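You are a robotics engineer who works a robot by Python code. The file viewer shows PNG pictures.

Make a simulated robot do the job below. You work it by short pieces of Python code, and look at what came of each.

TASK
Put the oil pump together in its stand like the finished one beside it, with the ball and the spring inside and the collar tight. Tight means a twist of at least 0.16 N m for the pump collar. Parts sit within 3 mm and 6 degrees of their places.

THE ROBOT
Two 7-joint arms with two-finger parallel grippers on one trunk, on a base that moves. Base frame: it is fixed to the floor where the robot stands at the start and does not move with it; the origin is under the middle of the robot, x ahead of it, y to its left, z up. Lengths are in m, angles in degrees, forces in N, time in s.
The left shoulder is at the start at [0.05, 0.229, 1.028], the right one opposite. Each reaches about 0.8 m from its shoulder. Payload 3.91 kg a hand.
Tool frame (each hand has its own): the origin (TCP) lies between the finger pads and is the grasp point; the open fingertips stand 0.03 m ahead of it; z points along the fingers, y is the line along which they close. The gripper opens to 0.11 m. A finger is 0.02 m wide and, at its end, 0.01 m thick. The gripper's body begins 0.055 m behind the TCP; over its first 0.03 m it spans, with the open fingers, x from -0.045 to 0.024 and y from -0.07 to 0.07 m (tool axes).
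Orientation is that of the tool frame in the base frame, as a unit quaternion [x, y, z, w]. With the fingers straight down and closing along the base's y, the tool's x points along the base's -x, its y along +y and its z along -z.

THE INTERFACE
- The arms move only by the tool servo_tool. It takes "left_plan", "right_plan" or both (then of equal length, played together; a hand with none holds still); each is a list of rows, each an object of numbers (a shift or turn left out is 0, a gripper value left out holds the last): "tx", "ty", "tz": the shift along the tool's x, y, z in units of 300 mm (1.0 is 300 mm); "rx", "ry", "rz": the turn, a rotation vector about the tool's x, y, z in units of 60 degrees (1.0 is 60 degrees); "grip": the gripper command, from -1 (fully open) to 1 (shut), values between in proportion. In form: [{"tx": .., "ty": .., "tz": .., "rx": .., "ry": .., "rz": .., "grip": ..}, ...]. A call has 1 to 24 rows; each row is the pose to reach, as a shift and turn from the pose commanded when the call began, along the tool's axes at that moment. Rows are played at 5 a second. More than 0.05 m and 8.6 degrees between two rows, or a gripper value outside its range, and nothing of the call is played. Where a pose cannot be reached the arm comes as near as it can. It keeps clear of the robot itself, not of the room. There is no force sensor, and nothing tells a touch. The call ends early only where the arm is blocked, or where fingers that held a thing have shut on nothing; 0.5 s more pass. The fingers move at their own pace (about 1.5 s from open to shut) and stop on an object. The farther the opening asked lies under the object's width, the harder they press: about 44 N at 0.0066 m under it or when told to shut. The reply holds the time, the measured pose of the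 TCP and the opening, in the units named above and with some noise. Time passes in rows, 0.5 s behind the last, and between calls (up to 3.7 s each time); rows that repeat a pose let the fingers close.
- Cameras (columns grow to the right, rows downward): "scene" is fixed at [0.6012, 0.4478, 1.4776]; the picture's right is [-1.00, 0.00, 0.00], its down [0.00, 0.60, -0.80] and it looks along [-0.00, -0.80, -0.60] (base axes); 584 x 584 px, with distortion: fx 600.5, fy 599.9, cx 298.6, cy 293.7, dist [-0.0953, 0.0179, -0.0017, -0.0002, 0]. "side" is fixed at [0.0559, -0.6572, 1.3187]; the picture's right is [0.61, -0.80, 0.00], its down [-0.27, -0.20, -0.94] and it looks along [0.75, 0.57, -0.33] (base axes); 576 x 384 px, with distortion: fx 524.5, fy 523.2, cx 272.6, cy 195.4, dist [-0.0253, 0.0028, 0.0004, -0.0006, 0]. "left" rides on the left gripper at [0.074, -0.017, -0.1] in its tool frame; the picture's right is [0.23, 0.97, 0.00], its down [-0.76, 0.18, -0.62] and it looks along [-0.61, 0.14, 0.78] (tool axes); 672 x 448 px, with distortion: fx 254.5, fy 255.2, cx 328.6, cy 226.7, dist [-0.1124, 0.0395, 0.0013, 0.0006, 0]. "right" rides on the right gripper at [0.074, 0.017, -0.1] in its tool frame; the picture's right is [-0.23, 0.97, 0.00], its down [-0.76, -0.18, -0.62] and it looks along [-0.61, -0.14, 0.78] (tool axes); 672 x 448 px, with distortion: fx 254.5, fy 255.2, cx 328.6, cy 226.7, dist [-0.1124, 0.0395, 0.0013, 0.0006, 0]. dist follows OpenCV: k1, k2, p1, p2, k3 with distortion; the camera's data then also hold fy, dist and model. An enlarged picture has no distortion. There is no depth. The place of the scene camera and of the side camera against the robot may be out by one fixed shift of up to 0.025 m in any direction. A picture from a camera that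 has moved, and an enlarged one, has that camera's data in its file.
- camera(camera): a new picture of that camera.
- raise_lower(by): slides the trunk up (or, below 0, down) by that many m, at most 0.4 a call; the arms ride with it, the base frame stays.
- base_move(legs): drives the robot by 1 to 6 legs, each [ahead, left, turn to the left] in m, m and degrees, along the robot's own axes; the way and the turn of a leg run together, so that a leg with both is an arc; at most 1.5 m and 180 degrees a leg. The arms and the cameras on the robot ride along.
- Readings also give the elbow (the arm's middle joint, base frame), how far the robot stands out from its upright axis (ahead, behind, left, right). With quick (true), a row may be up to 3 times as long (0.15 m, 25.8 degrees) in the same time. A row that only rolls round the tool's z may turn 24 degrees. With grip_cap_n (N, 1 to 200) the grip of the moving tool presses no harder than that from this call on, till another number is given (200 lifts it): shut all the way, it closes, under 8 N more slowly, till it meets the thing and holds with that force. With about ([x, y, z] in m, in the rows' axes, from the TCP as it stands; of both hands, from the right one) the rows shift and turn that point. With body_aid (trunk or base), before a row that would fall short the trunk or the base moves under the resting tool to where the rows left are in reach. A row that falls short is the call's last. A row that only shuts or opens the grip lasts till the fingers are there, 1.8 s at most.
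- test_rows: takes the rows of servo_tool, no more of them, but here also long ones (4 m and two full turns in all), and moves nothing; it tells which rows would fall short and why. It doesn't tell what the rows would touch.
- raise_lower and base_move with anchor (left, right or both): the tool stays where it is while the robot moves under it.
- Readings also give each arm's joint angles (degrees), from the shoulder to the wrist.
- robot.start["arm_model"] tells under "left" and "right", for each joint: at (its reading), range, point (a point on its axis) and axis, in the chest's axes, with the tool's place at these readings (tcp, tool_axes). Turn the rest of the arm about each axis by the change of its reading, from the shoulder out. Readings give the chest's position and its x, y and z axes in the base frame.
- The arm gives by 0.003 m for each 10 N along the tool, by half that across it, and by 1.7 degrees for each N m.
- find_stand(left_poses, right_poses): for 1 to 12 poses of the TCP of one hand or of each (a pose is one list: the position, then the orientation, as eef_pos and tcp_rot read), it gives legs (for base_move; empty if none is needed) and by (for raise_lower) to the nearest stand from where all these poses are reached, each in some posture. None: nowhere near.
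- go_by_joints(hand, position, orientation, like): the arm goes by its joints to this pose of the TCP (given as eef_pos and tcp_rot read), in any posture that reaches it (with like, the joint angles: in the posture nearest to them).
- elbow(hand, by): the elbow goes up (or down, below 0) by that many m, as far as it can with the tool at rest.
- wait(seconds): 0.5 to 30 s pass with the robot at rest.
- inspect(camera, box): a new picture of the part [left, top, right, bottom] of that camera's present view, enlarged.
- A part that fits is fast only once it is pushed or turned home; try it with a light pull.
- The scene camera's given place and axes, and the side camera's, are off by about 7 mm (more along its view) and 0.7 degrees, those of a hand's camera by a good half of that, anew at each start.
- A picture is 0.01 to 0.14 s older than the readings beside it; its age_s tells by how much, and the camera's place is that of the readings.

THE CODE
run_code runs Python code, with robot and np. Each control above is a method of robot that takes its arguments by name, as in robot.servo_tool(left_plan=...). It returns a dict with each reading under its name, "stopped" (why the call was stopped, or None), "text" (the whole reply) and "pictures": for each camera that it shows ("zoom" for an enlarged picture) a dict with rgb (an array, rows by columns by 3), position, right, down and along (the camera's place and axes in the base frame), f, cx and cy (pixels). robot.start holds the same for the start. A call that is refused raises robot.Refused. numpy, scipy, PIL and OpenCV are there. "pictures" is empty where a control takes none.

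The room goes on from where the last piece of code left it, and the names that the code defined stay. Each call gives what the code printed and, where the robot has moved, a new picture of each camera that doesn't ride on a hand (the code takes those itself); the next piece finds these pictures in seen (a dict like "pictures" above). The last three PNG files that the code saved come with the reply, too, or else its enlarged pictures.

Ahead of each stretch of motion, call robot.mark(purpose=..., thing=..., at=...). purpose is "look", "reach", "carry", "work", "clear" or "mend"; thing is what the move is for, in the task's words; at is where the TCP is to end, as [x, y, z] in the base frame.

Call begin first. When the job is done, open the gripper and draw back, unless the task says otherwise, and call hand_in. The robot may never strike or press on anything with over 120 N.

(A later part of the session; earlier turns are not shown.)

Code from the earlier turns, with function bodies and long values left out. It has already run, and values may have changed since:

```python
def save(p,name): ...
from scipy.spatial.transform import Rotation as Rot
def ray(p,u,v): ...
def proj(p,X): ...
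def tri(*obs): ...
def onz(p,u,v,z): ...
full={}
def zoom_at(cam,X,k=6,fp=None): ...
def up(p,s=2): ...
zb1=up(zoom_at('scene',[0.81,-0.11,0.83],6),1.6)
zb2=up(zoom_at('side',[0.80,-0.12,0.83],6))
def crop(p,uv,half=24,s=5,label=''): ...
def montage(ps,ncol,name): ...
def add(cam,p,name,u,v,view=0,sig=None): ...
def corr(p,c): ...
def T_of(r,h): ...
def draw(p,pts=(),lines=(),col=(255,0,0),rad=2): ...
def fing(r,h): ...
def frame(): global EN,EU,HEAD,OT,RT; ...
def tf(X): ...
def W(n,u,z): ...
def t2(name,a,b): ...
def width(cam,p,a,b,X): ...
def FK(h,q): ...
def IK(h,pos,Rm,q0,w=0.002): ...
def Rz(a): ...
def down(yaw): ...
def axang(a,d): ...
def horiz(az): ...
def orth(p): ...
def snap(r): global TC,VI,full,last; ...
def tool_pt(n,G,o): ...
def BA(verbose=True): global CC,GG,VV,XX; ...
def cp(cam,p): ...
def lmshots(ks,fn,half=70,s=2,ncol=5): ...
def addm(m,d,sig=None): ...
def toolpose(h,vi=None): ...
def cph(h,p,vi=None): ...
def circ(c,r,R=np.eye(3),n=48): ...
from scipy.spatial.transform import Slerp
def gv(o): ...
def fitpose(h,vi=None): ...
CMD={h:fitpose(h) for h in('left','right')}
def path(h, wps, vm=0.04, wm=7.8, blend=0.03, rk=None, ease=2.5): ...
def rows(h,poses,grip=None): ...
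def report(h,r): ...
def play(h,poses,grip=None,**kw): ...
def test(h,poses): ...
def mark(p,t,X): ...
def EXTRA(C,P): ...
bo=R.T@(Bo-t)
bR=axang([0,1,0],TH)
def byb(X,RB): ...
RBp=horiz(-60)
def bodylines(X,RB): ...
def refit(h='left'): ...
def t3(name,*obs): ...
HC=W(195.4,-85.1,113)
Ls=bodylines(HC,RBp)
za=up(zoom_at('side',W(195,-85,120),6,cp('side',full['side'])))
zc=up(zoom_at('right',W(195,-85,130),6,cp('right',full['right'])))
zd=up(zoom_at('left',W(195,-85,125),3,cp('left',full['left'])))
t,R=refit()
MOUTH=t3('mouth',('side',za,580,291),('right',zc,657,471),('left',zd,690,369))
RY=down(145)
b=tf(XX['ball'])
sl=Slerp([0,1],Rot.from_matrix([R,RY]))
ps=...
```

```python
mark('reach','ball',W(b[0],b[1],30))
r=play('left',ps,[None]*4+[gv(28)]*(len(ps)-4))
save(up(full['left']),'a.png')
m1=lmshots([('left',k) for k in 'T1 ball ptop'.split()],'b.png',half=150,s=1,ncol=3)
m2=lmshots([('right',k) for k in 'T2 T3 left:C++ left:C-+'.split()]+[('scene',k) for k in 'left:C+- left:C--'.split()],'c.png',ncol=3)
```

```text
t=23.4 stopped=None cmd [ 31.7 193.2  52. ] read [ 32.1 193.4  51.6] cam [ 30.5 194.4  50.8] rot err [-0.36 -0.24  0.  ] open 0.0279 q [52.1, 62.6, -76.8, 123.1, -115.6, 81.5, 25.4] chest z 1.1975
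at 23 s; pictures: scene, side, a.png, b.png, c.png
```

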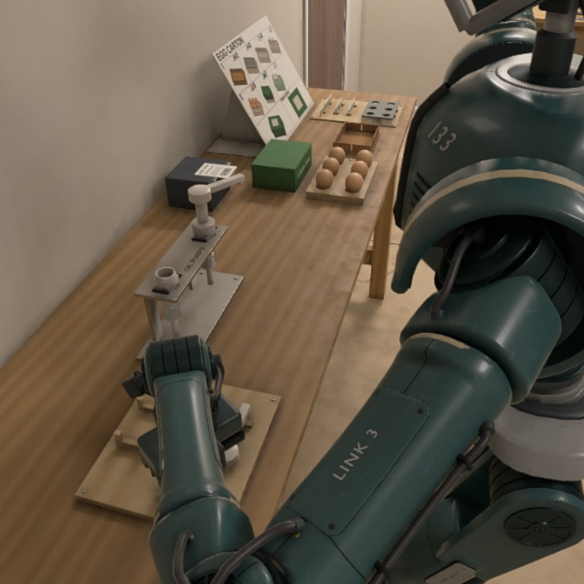

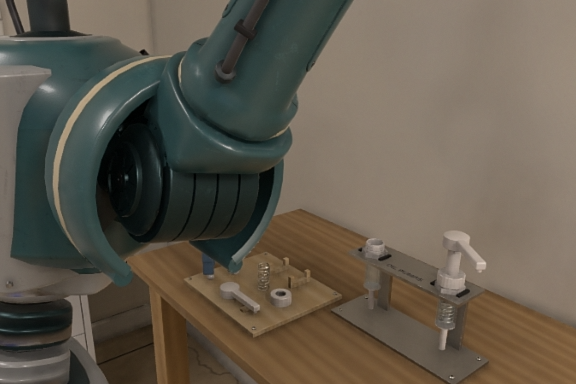

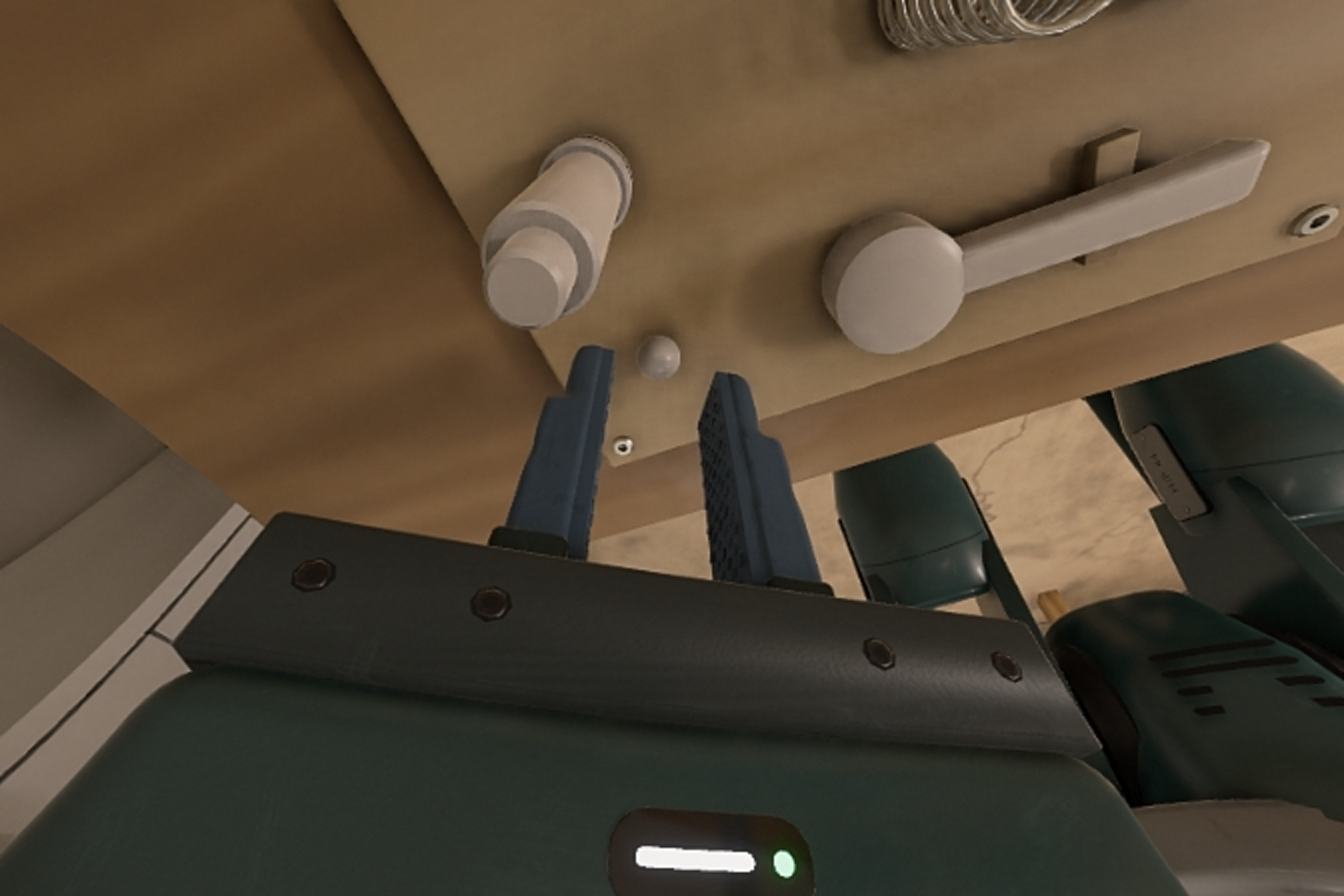

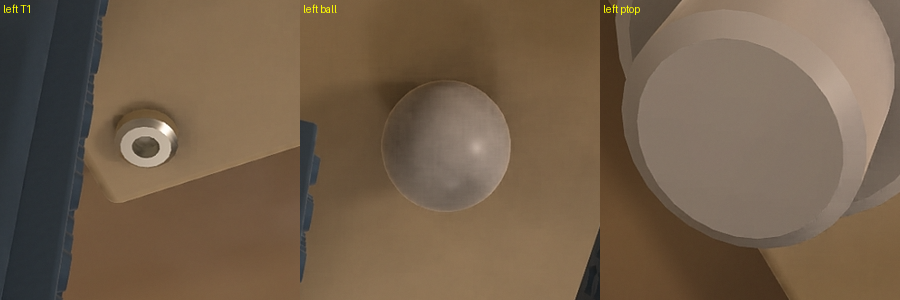

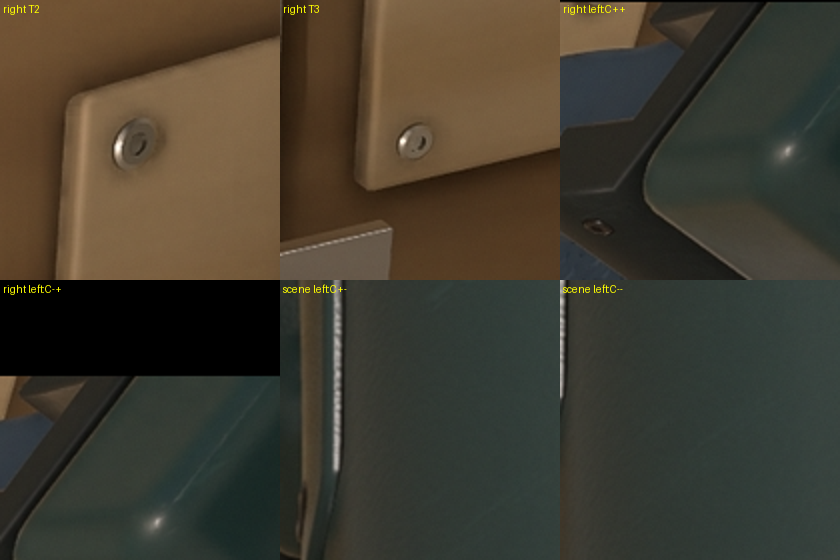

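```python
addm(m1,{('left','T1'):(145.5,147),('left','ball'):(446.5,146),('left','ptop'):(740.5,138)},.0001)
add('left',up(full['left']),'T2',1317,221,view=VI,sig=.0004)
zs_m=up(zoom_at('scene',MOUTH,6,cp('scene',full['scene'])),1.6); save(draw(cp('scene',zs_m),lines=[circ(MOUTH,.0137)]),'c.png')
t,R=refit(); CMD['left']=(t,R); b=tf(XX['ball']); print(b,tf(XX['ptop']))
ps=path('left',[(W(b[0],b[1],30.2),RY)],vm=.012); ps+=[ps[-1]]
r=play('left',ps,[None]*(len(ps)-1)+[1.0],grip_cap_n=15)
zd=up(zoom_at('left',XX['ball'],4,cp('left',full['left']))); t,R=toolpose('left'); save(draw(cp('left',zd),pts=[t+R@[0,0,.0258]],rad=5),'a.png')
```

```text
cost 145.4 299 head -15.36 G [ 23.7 -64.3  46.   25.2   9.6   1.   30.    5.5  16.6 -48.7]
hole [ 0.8172 -0.2942  0.9251] [0.3 0.3 0.4] [195.4 -85.1 113. ]
fit [ 30.  194.1  51.1] cmd [ 31.6 193.2  52.1] rot [-0.45 -0.27 -0.01]
[ 31.7 193.1   4.4] [ 86.  191.8  81.4]
t=25.9 stopped=None cmd [ 31.7 193.1  30.2] read [ 34.1 191.3  29.7] cam [ 31.2 191.9  29.3] rot err [ 0.14 -0.   -0.05] open 0.0125 q [50.4, 60.9, -78.0, 120.5, -118.1, 80.0, 25.2] chest z 1.1974
at 26 s; pictures: scene, side, c.png, a.png
```

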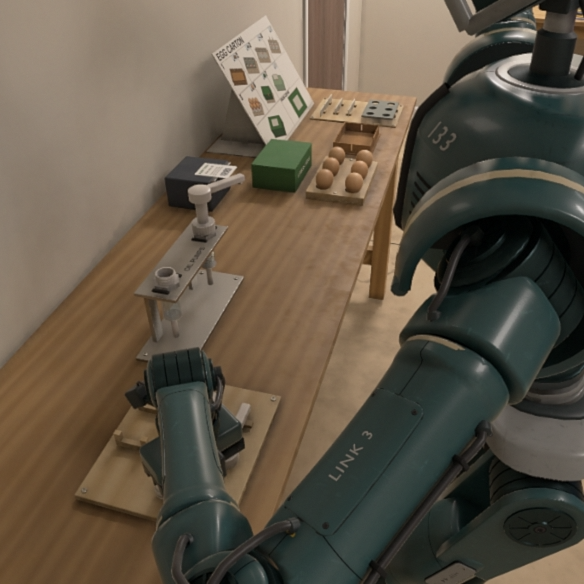

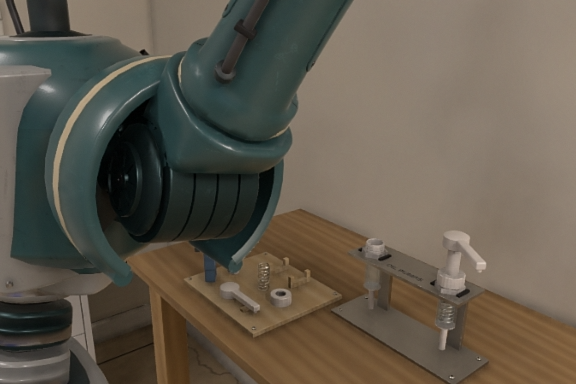

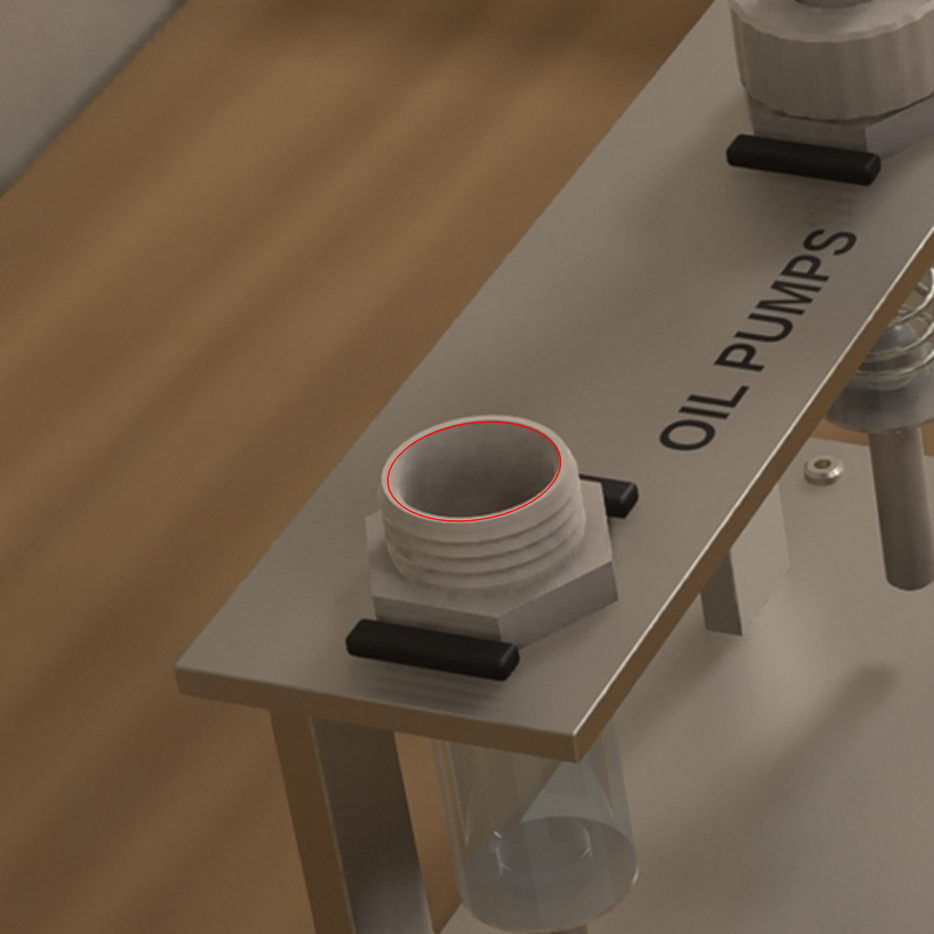

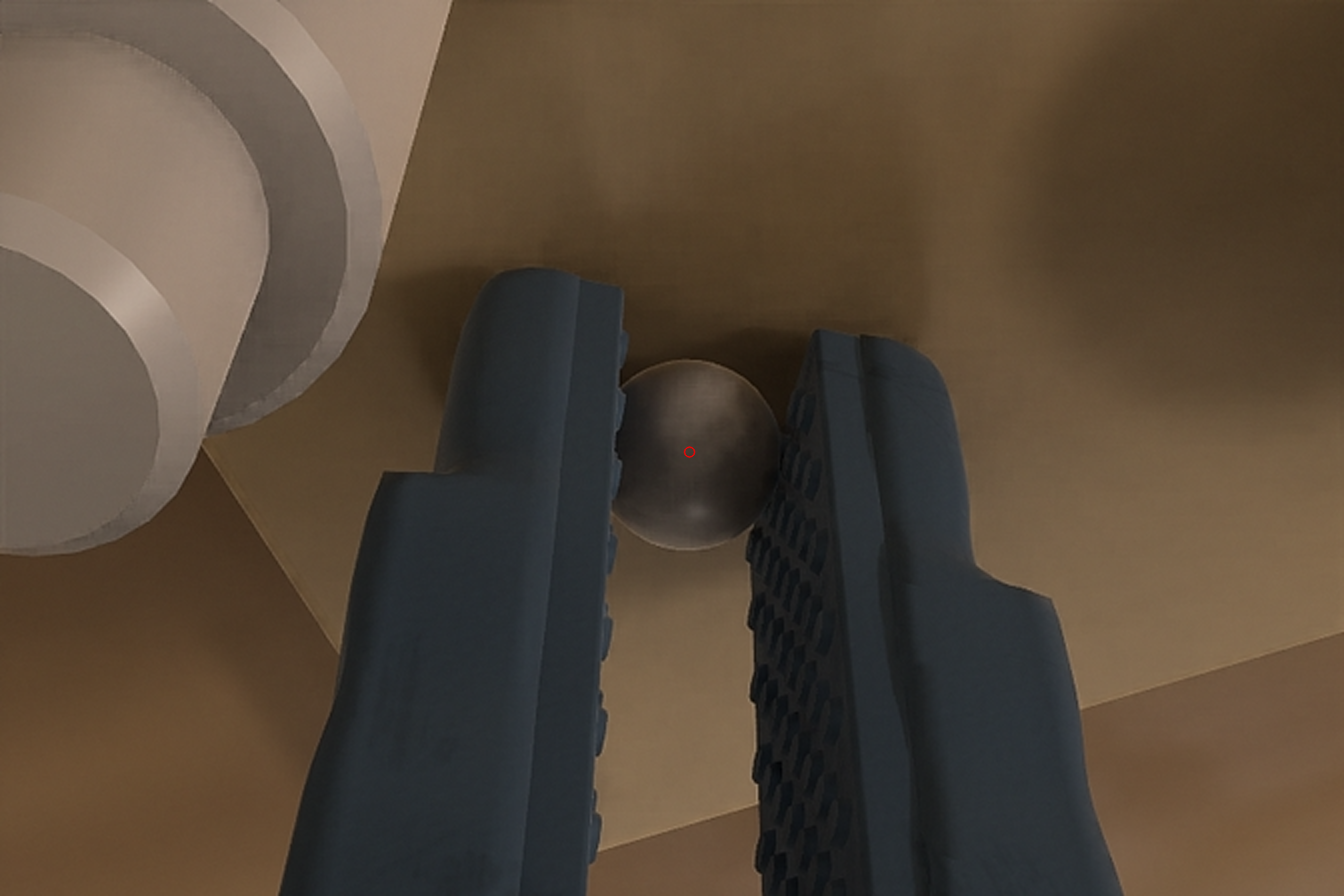

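```python
M=tf(MOUTH)
mark('carry','ball',W(M[0],M[1],168))
ps=path('left',[(W(b[0],b[1],165),RY),(W(M[0],M[1],205),RY),(W(M[0],M[1],168),RY)],blend=[.04,.03],ease=3.5)
r=play('left',ps)
zd=up(zoom_at('left',MOUTH,3,cp('left',full['left']))); save(draw(cp('left',zd),lines=[circ(MOUTH,.0137)],pts=[MOUTH+[0,0,.0072],XX['P2'],XX['P1']],rad=4),'a.png')
za=up(zoom_at('side',W(195,-85,110),5,cp('side',full['side']))); save(za,'b.png')
```

```text
t=29.3 stopped=None cmd [195.6 -84.7 168. ] read [197.5 -86.  166.9] cam [196.6 -85.5 165.4] rot err [ 0.15 -0.06 -0.11] open 0.0125 q [80.0, 2.8, -79.6, 67.2, -103.2, 95.2, 28.0] chest z 1.1971
at 29 s; pictures: scene, side, a.png, b.png
```

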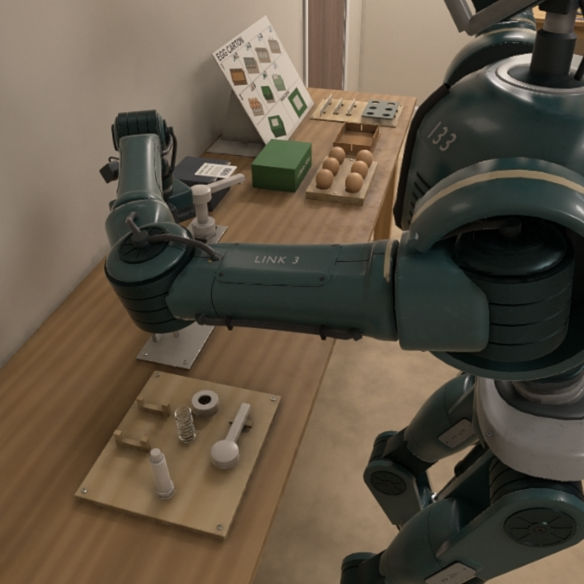

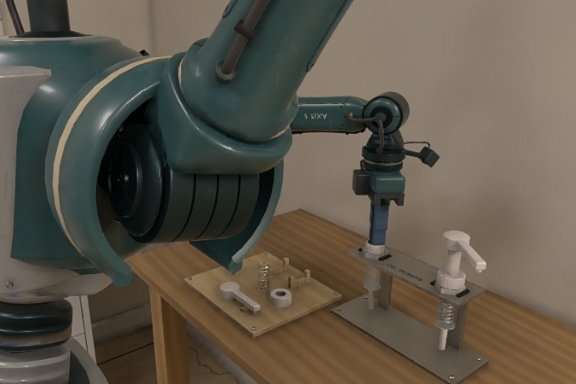

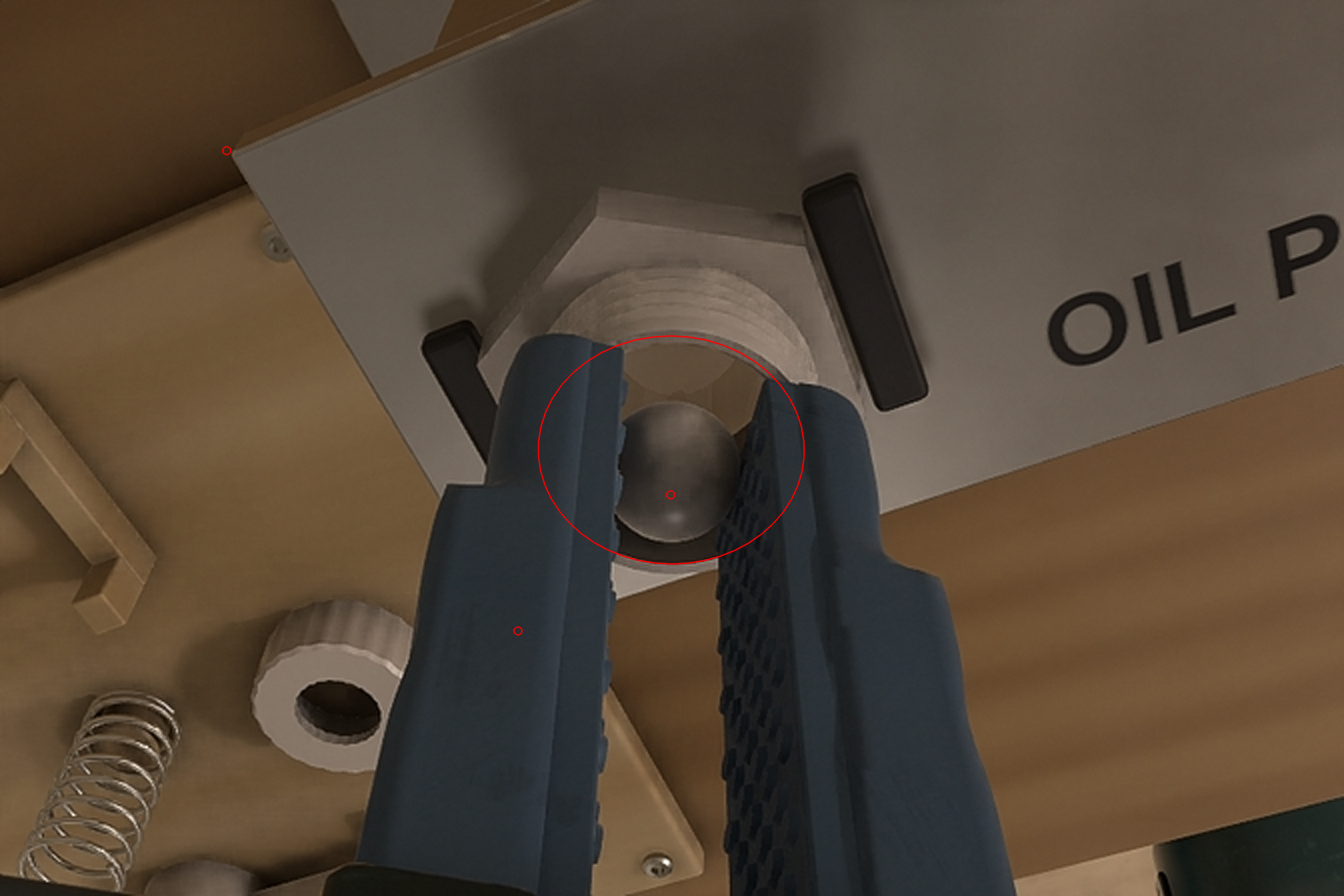

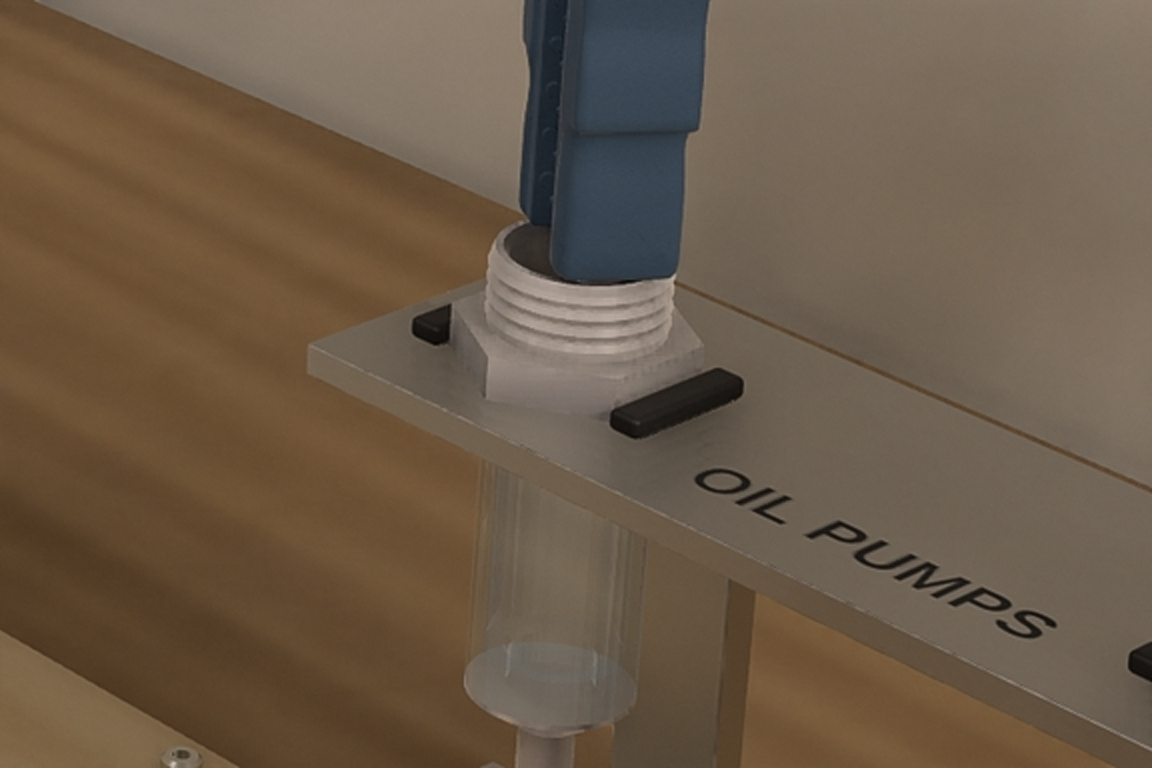

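```python
for n,uv in dict(P1=(232,154),T2=(656,867),T3=(277,244),ctop=(340,712)).items(): add('left',zd,n,*uv,view=VI,sig=.0003)
t,R=refit(); CMD['left']=(t,R)
mark('clear','ball',t)
r=play('left',[CMD['left']],gv(21))
za=up(zoom_at('side',W(195,-85,90),5,cp('side',full['side']))); save(za,'a.png')
SPT=t2('spring top',(zb1,798,388),(zb2,330,278)); SPB=t2('spring bot',(zb1,838,607),(zb2,331,549))
zs=up(zoom_at('scene',W(95,100,25),6,cp('scene',full['scene'])),1.6); save(draw(cp('scene',zs),lines=[circ(SPT,.0106),circ(SPB,.0106)]),'b.png')
```

```text
cost 156.8 307 head -15.37 G [ 23.8 -64.3  46.   25.2   9.6   1.1  30.    5.5  16.6 -48.7]
hole [ 0.8172 -0.2942  0.925 ] [0.3 0.3 0.4] [195.4 -85.1 113. ]
fit [197.4 -85.7 166.6] cmd [195.7 -84.7 168.1] rot [ 0.15  0.12 -0.05]
t=29.9 stopped=None cmd [197.4 -85.7 166.6] read [198.8 -86.  167.8] cam [196.4 -84.8 166.2] rot err [-0.09 -0.16 -0.01] open 0.0206 q [79.9, 3.0, -79.6, 67.6, -103.2, 95.2, 28.1] chest z 1.1971
spring top [ 95.1 100.   47.8] [0.0001, 0.0001]
spring bot [ 95.2 100.1  -1.2] [0.0002, 0.0002]
at 30 s; pictures: scene, side, a.png, b.png
```

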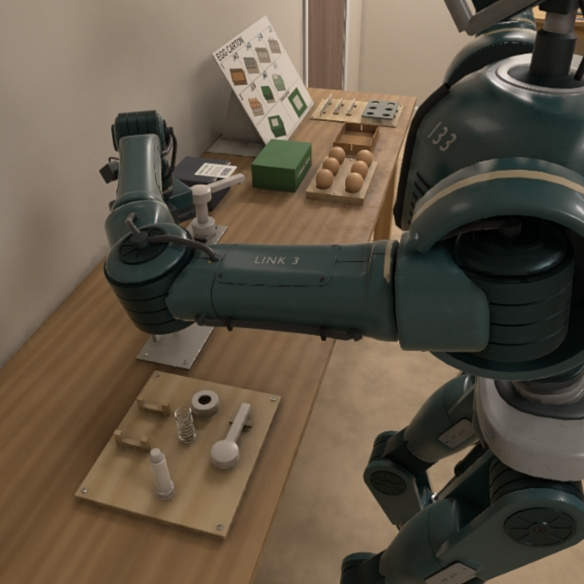

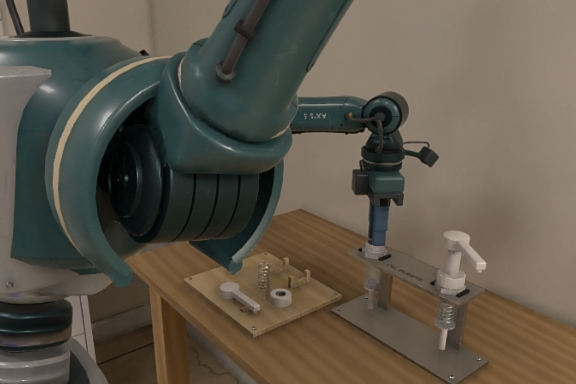

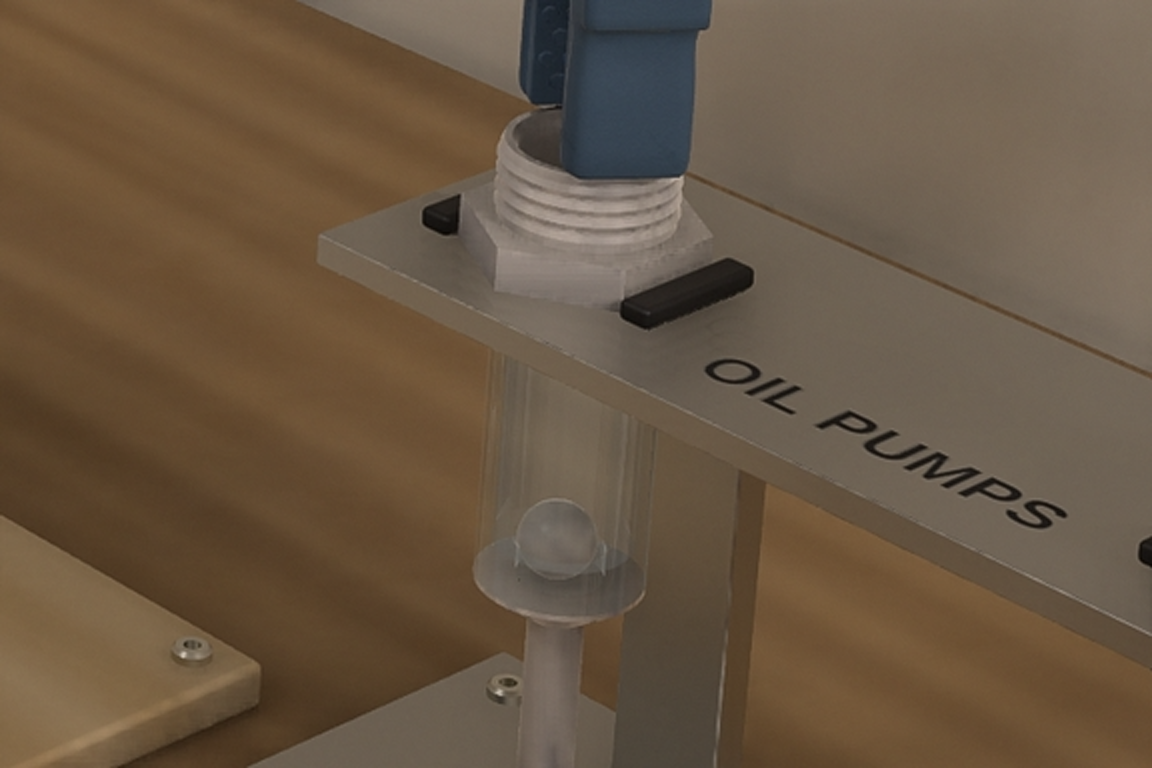

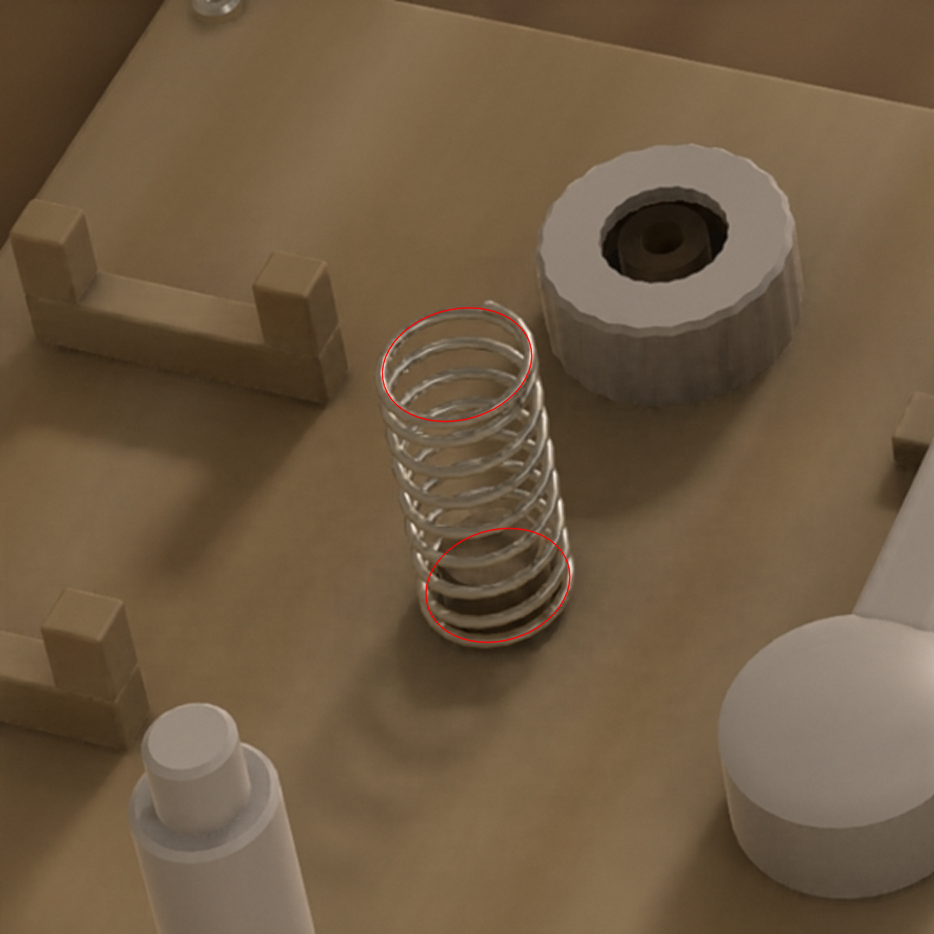

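```python
mark('reach','spring',W(95.1,100,64))
ps=path('left',[(W(196,-84,195),RY),(W(95.1,100,160),RY),(W(95.1,100,64),RY)],blend=[.02,.05],ease=3.5)
r=play('left',ps,gv(38))
zd=up(zoom_at('left',W(95,100,25),2.5,cp('left',full['left']))); save(draw(cp('left',zd),lines=[circ(SPT,.0106),circ(SPB,.0106)]),'a.png')
m1=lmshots([('left',k) for k in 'T1 T2 T4 ptop'.split()]+[('side',k) for k in 'left:C++ left:C-+'.split()],'b.png',half=100,s=1,ncol=6)
```

```text
t=32.9 stopped=None cmd [ 95.1 100.   64. ] read [95.5 99.4 64.8] cam [ 93.9 101.7  63.5] rot err [ 0.15 -0.14 -0.18] open 0.0377 q [64.0, 41.6, -83.0, 108.9, -111.7, 86.4, 31.8] chest z 1.1971
at 33 s; pictures: scene, side, a.png, b.png
```

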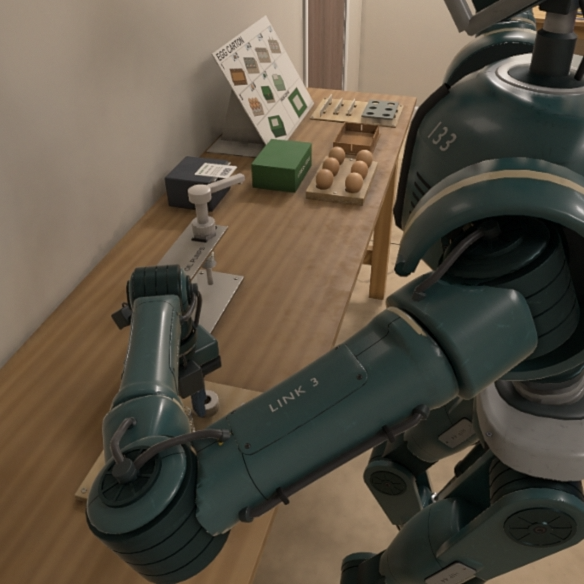

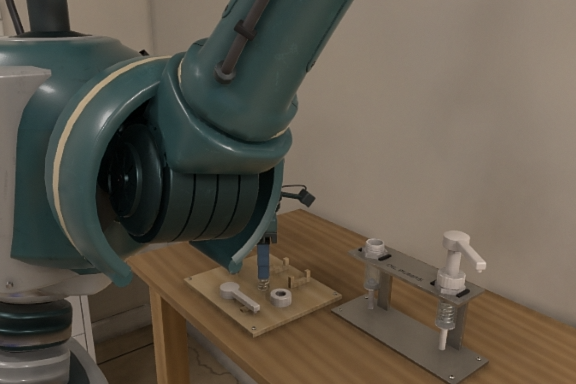

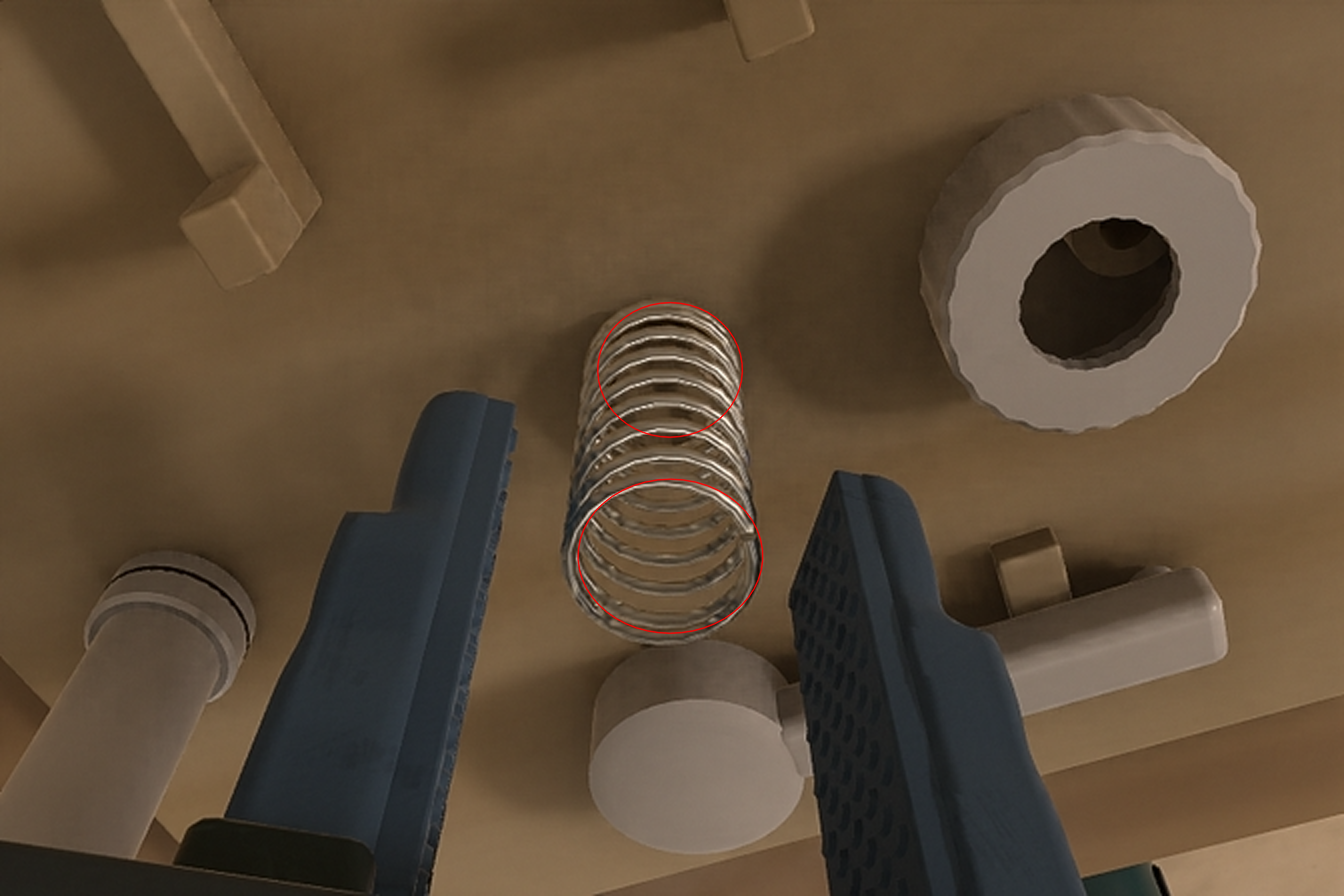

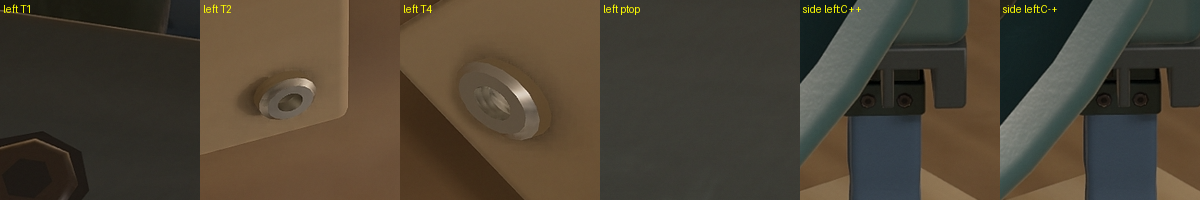

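```python
addm(m1,{('left','T2'):(290,103),('left','T4'):(492,101),('side','left:C++'):(905,101),('side','left:C-+'):(1104,100)})
add('left',zd,'ctop',1101,293,view=VI,sig=.0003)
t,R=refit(); CMD['left']=(t,R); e=R.T@(SPT-t); print('spring top in tool',e*1000)
assert abs(e[0])<.003 and abs(e[1])<.0025
Pg=t+R[:,1]*e[1] if abs(e[1])>.0007 else t
r=play('left',[(Pg,R)]*(2 if abs(e[1])>.0007 else 1),[None,1.0] if abs(e[1])>.0007 else 1.0,grip_cap_n=15)
assert .018<r['left_opening']<.025
so=R.T@(SPB-Pg); so[1]=0; print(so)
off=tf(OT+RY@so); 
mark('carry','spring',W(M[0]-off[0],M[1]-off[1],168))
p0=tf(Pg)
ps=path('left',[(W(p0[0],p0[1],100),RY),(W(p0[0]+15,p0[1]-25,215),RY),(W(M[0]-off[0],M[1]-off[1],235),RY),(W(M[0]-off[0],M[1]-off[1],209),RY)],blend=[.01,.05,.02],ease=3.5)
r=play('left',ps)
zd=up(zoom_at('left',MOUTH+[0,0,.02],2.5,cp('left',full['left']))); t,R=toolpose('left'); Ls=[circ(MOUTH,.0137),circ(t+R@so,.0106)]; save(draw(cp('left',zd),lines=Ls),'a.png')
za=up(zoom_at('side',W(195,-85,160),6,cp('side',full['side']))); save(draw(cp('side',za),lines=Ls),'b.png')
m1=lmshots([('left',k) for k in 'P1 P2 T3 T2'.split()]+[('side',k) for k in 'left:C++ left:C-+'.split()],'c.png',half=100,s=1,ncol=6)
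```

```text
cost 168.4 317 head -15.38 G [ 23.7 -64.2  46.   25.2   9.6   1.   30.    5.5  16.6 -48.7]
hole [ 0.8172 -0.2941  0.9249] [0.3 0.3 0.4] [195.4 -85.2 113. ]
fit [ 94.3 100.5  63.7] cmd [95.1 99.9 64.1] rot [ 0.21  0.02 -0.07]
spring top in tool [ 1.0113  0.0916 15.7857]
t=34.3 stopped=None cmd [ 94.3 100.5  63.7] read [95.6 99.3 64.9] cam [ 94.1 100.2  64.7] rot err [-0.17 -0.14  0.29] open 0.0225 q [64.0, 41.6, -82.9, 108.9, -111.8, 86.4, 32.2] chest z 1.1971
[0.0012 0.     0.0648]
t=37.3 stopped=None cmd [194.6 -84.  209. ] read [195.4 -85.8 211.8] cam [193.3 -85.1 211.9] rot err [ 0.14 -0.06  0.23] open 0.0225 q [86.2, 3.4, -80.8, 68.6, -97.0, 97.0, 29.8] chest z 1.1955
at 37 s; pictures: scene, side, a.png, b.png, c.png
```

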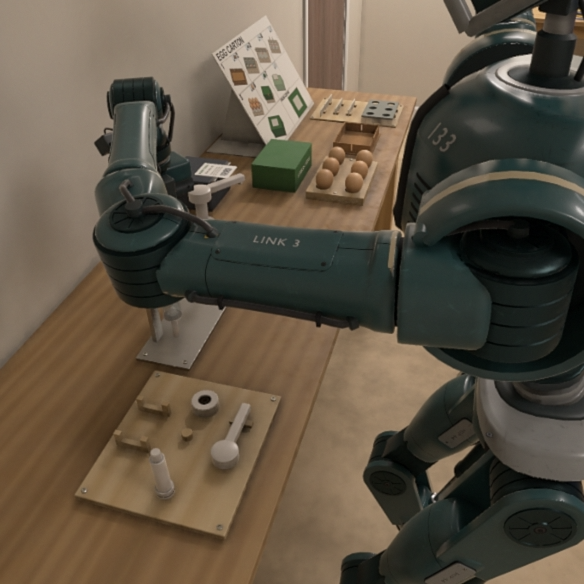

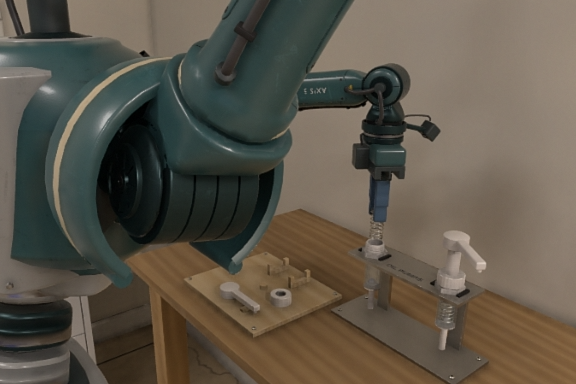

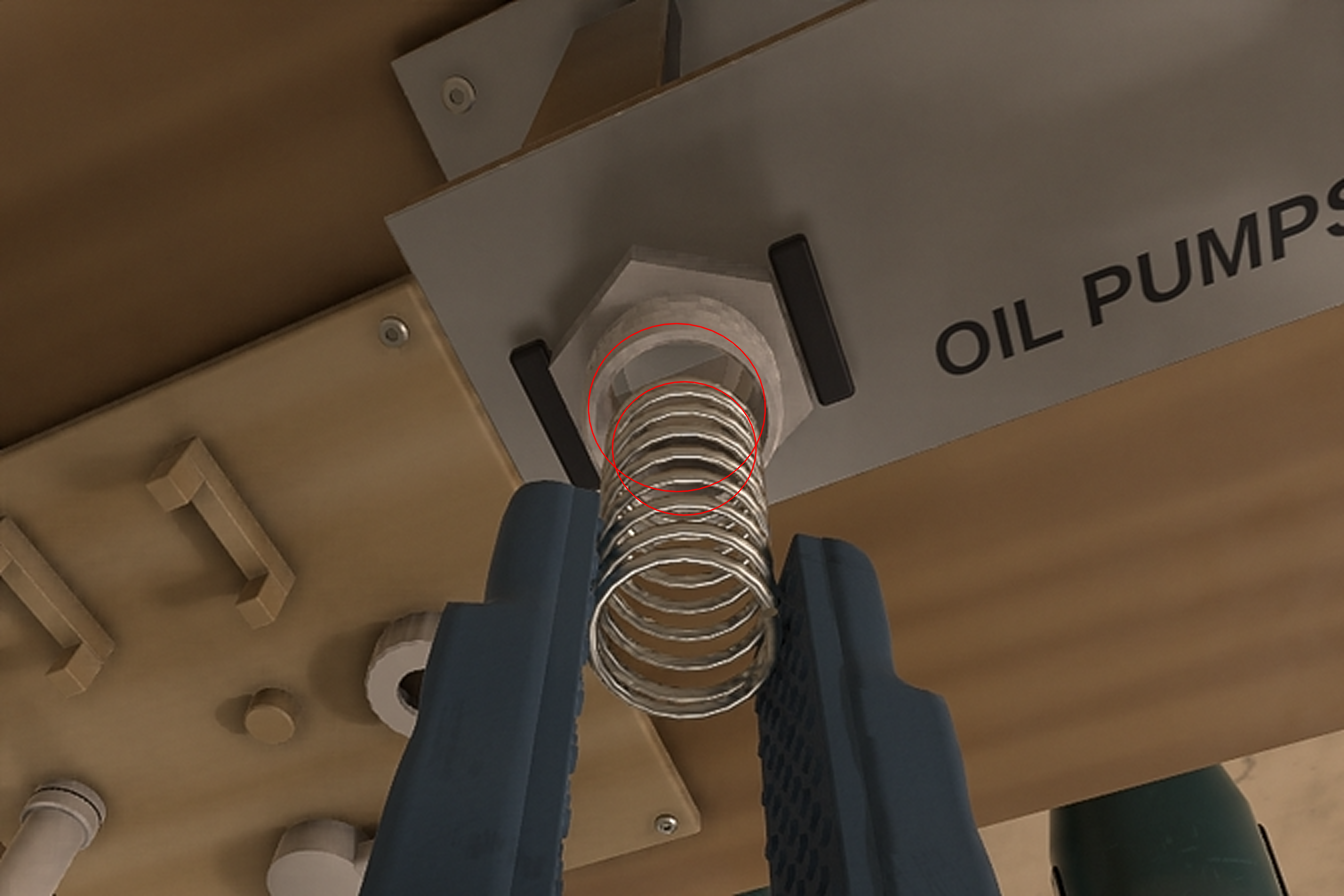

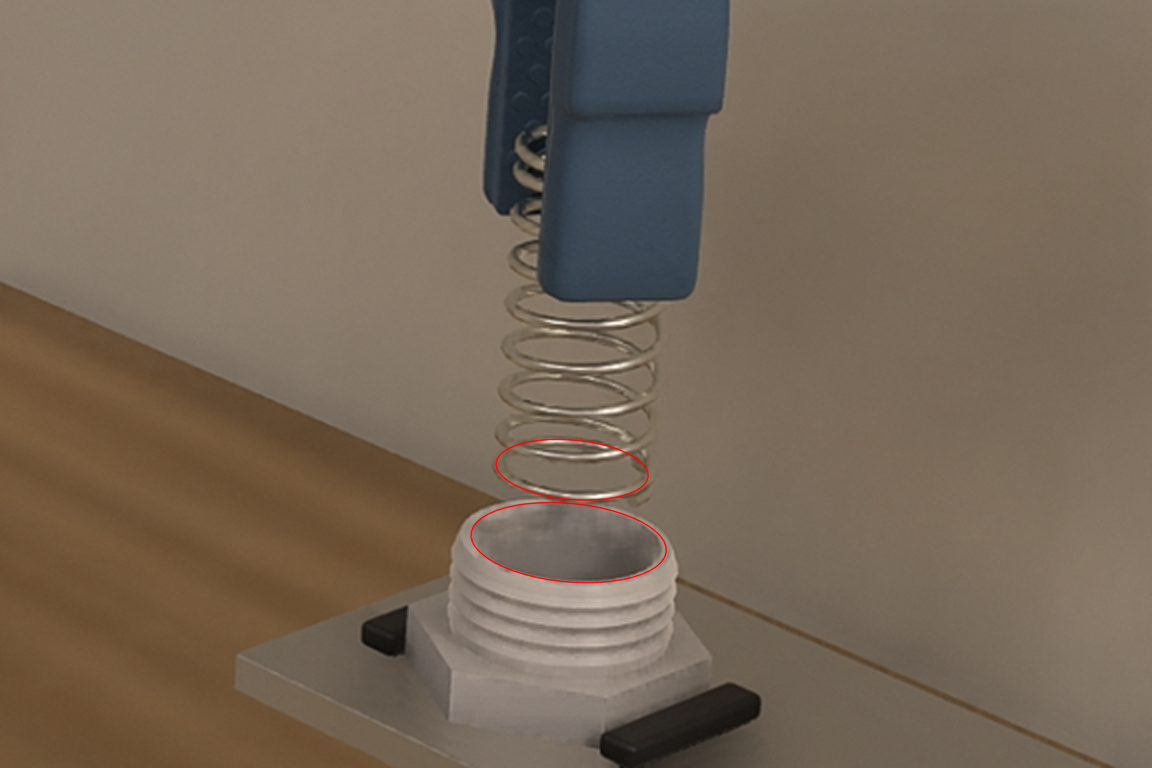

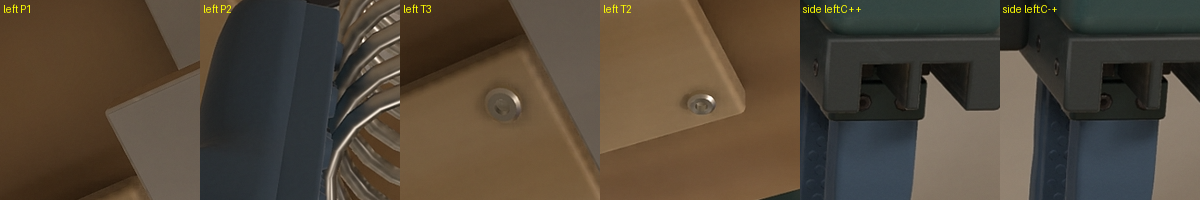

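```python
old=toolpose('left')[0]; snap(last); print(tf(old),tf(toolpose('left')[0]),full['left']['age_s'])
m1=lmshots([('left',k) for k in 'P1 S1 T3 T2 P3 T4'.split()]+[('side',k) for k in 'left:C++ left:C-+'.split()],'c.png',half=70,s=2,ncol=4)
za=up(zoom_at('side',W(195,-85,160),6,cp('side',full['side']))); save(draw(cp('side',za),lines=Ls),'b.png')
```

```text
[193.3 -85.1 211.9] [193.3 -85.1 211.9] 0.042
at 37 s; pictures: c.png, b.png
```

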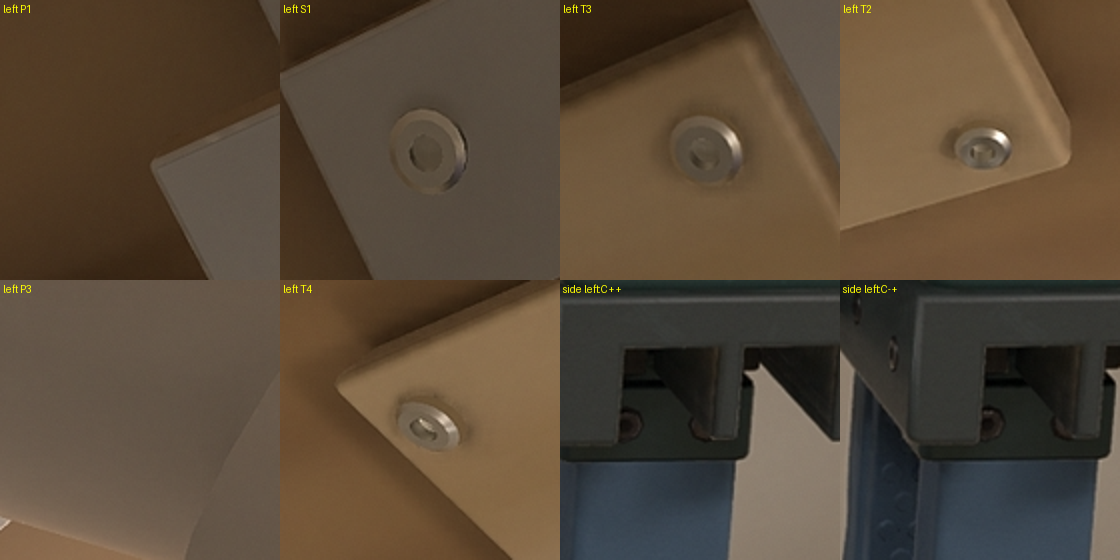

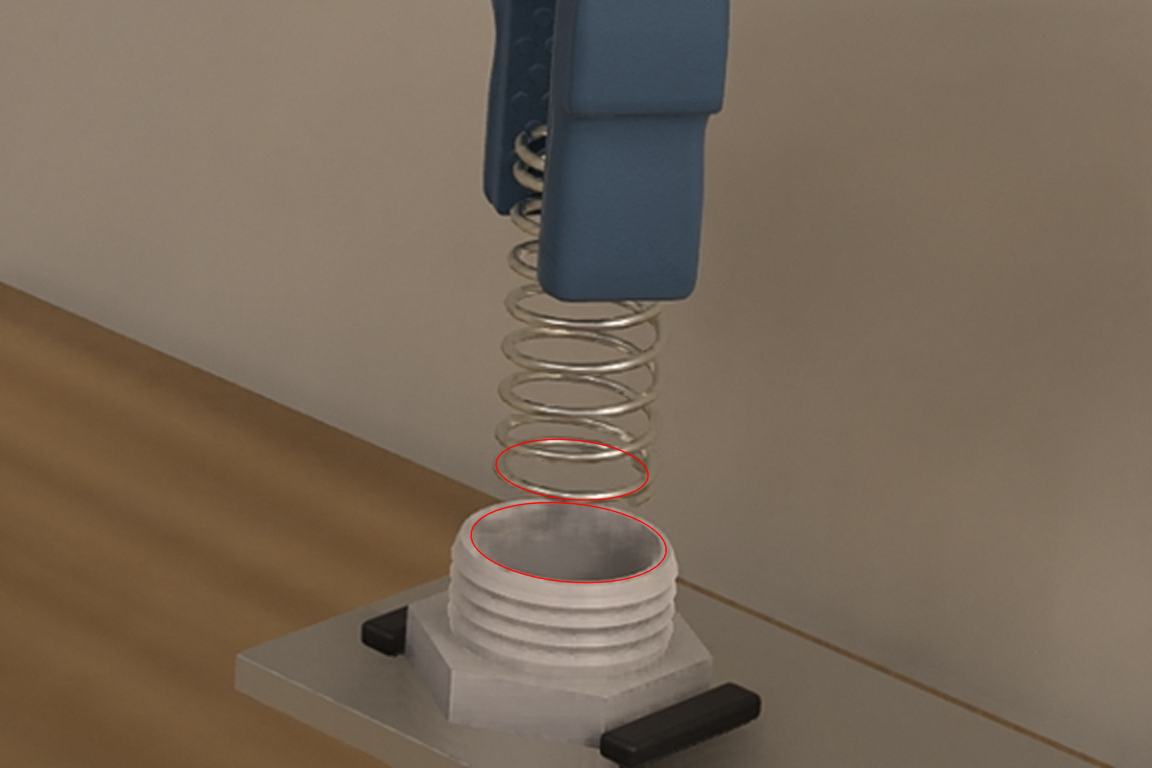

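```python
addm(m1,{('left','P1'):(151,169),('left','S1'):(426,153),('left','T3'):(705,152),('left','T2'):(983,152),('left','T4'):(424,428)},.00015)
addm(m1,{('side','left:C++'):(706,424),('side','left:C-+'):(988,424)},.0003)
t,R=refit(); print('spring bottom',tf(t+R@so),'mouth',tf(MOUTH))
zd=up(zoom_at('left',MOUTH+[0,0,.01],6,cph('left',full['left']))); Ls=[circ(MOUTH,.0137),circ(t+R@so,.0106)]; save(draw(cph('left',zd),lines=Ls),'a.png')
```

```text
cost 181.5 331 head -15.38 G [ 23.7 -64.3  46.   25.2   9.6   1.   30.    5.5  16.6 -48.7]
hole [ 0.8171 -0.2941  0.9251] [0.3 0.3 0.4] [195.4 -85.1 113. ]
fit [194.7 -85.  211. ] cmd [194.7 -83.9 208.9] rot [ 0.15 -0.04  0.29]
spring bottom [195.8 -85.5 146.2] mouth [195.7 -84.8 135. ]
at 37 s; pictures: a.png
```

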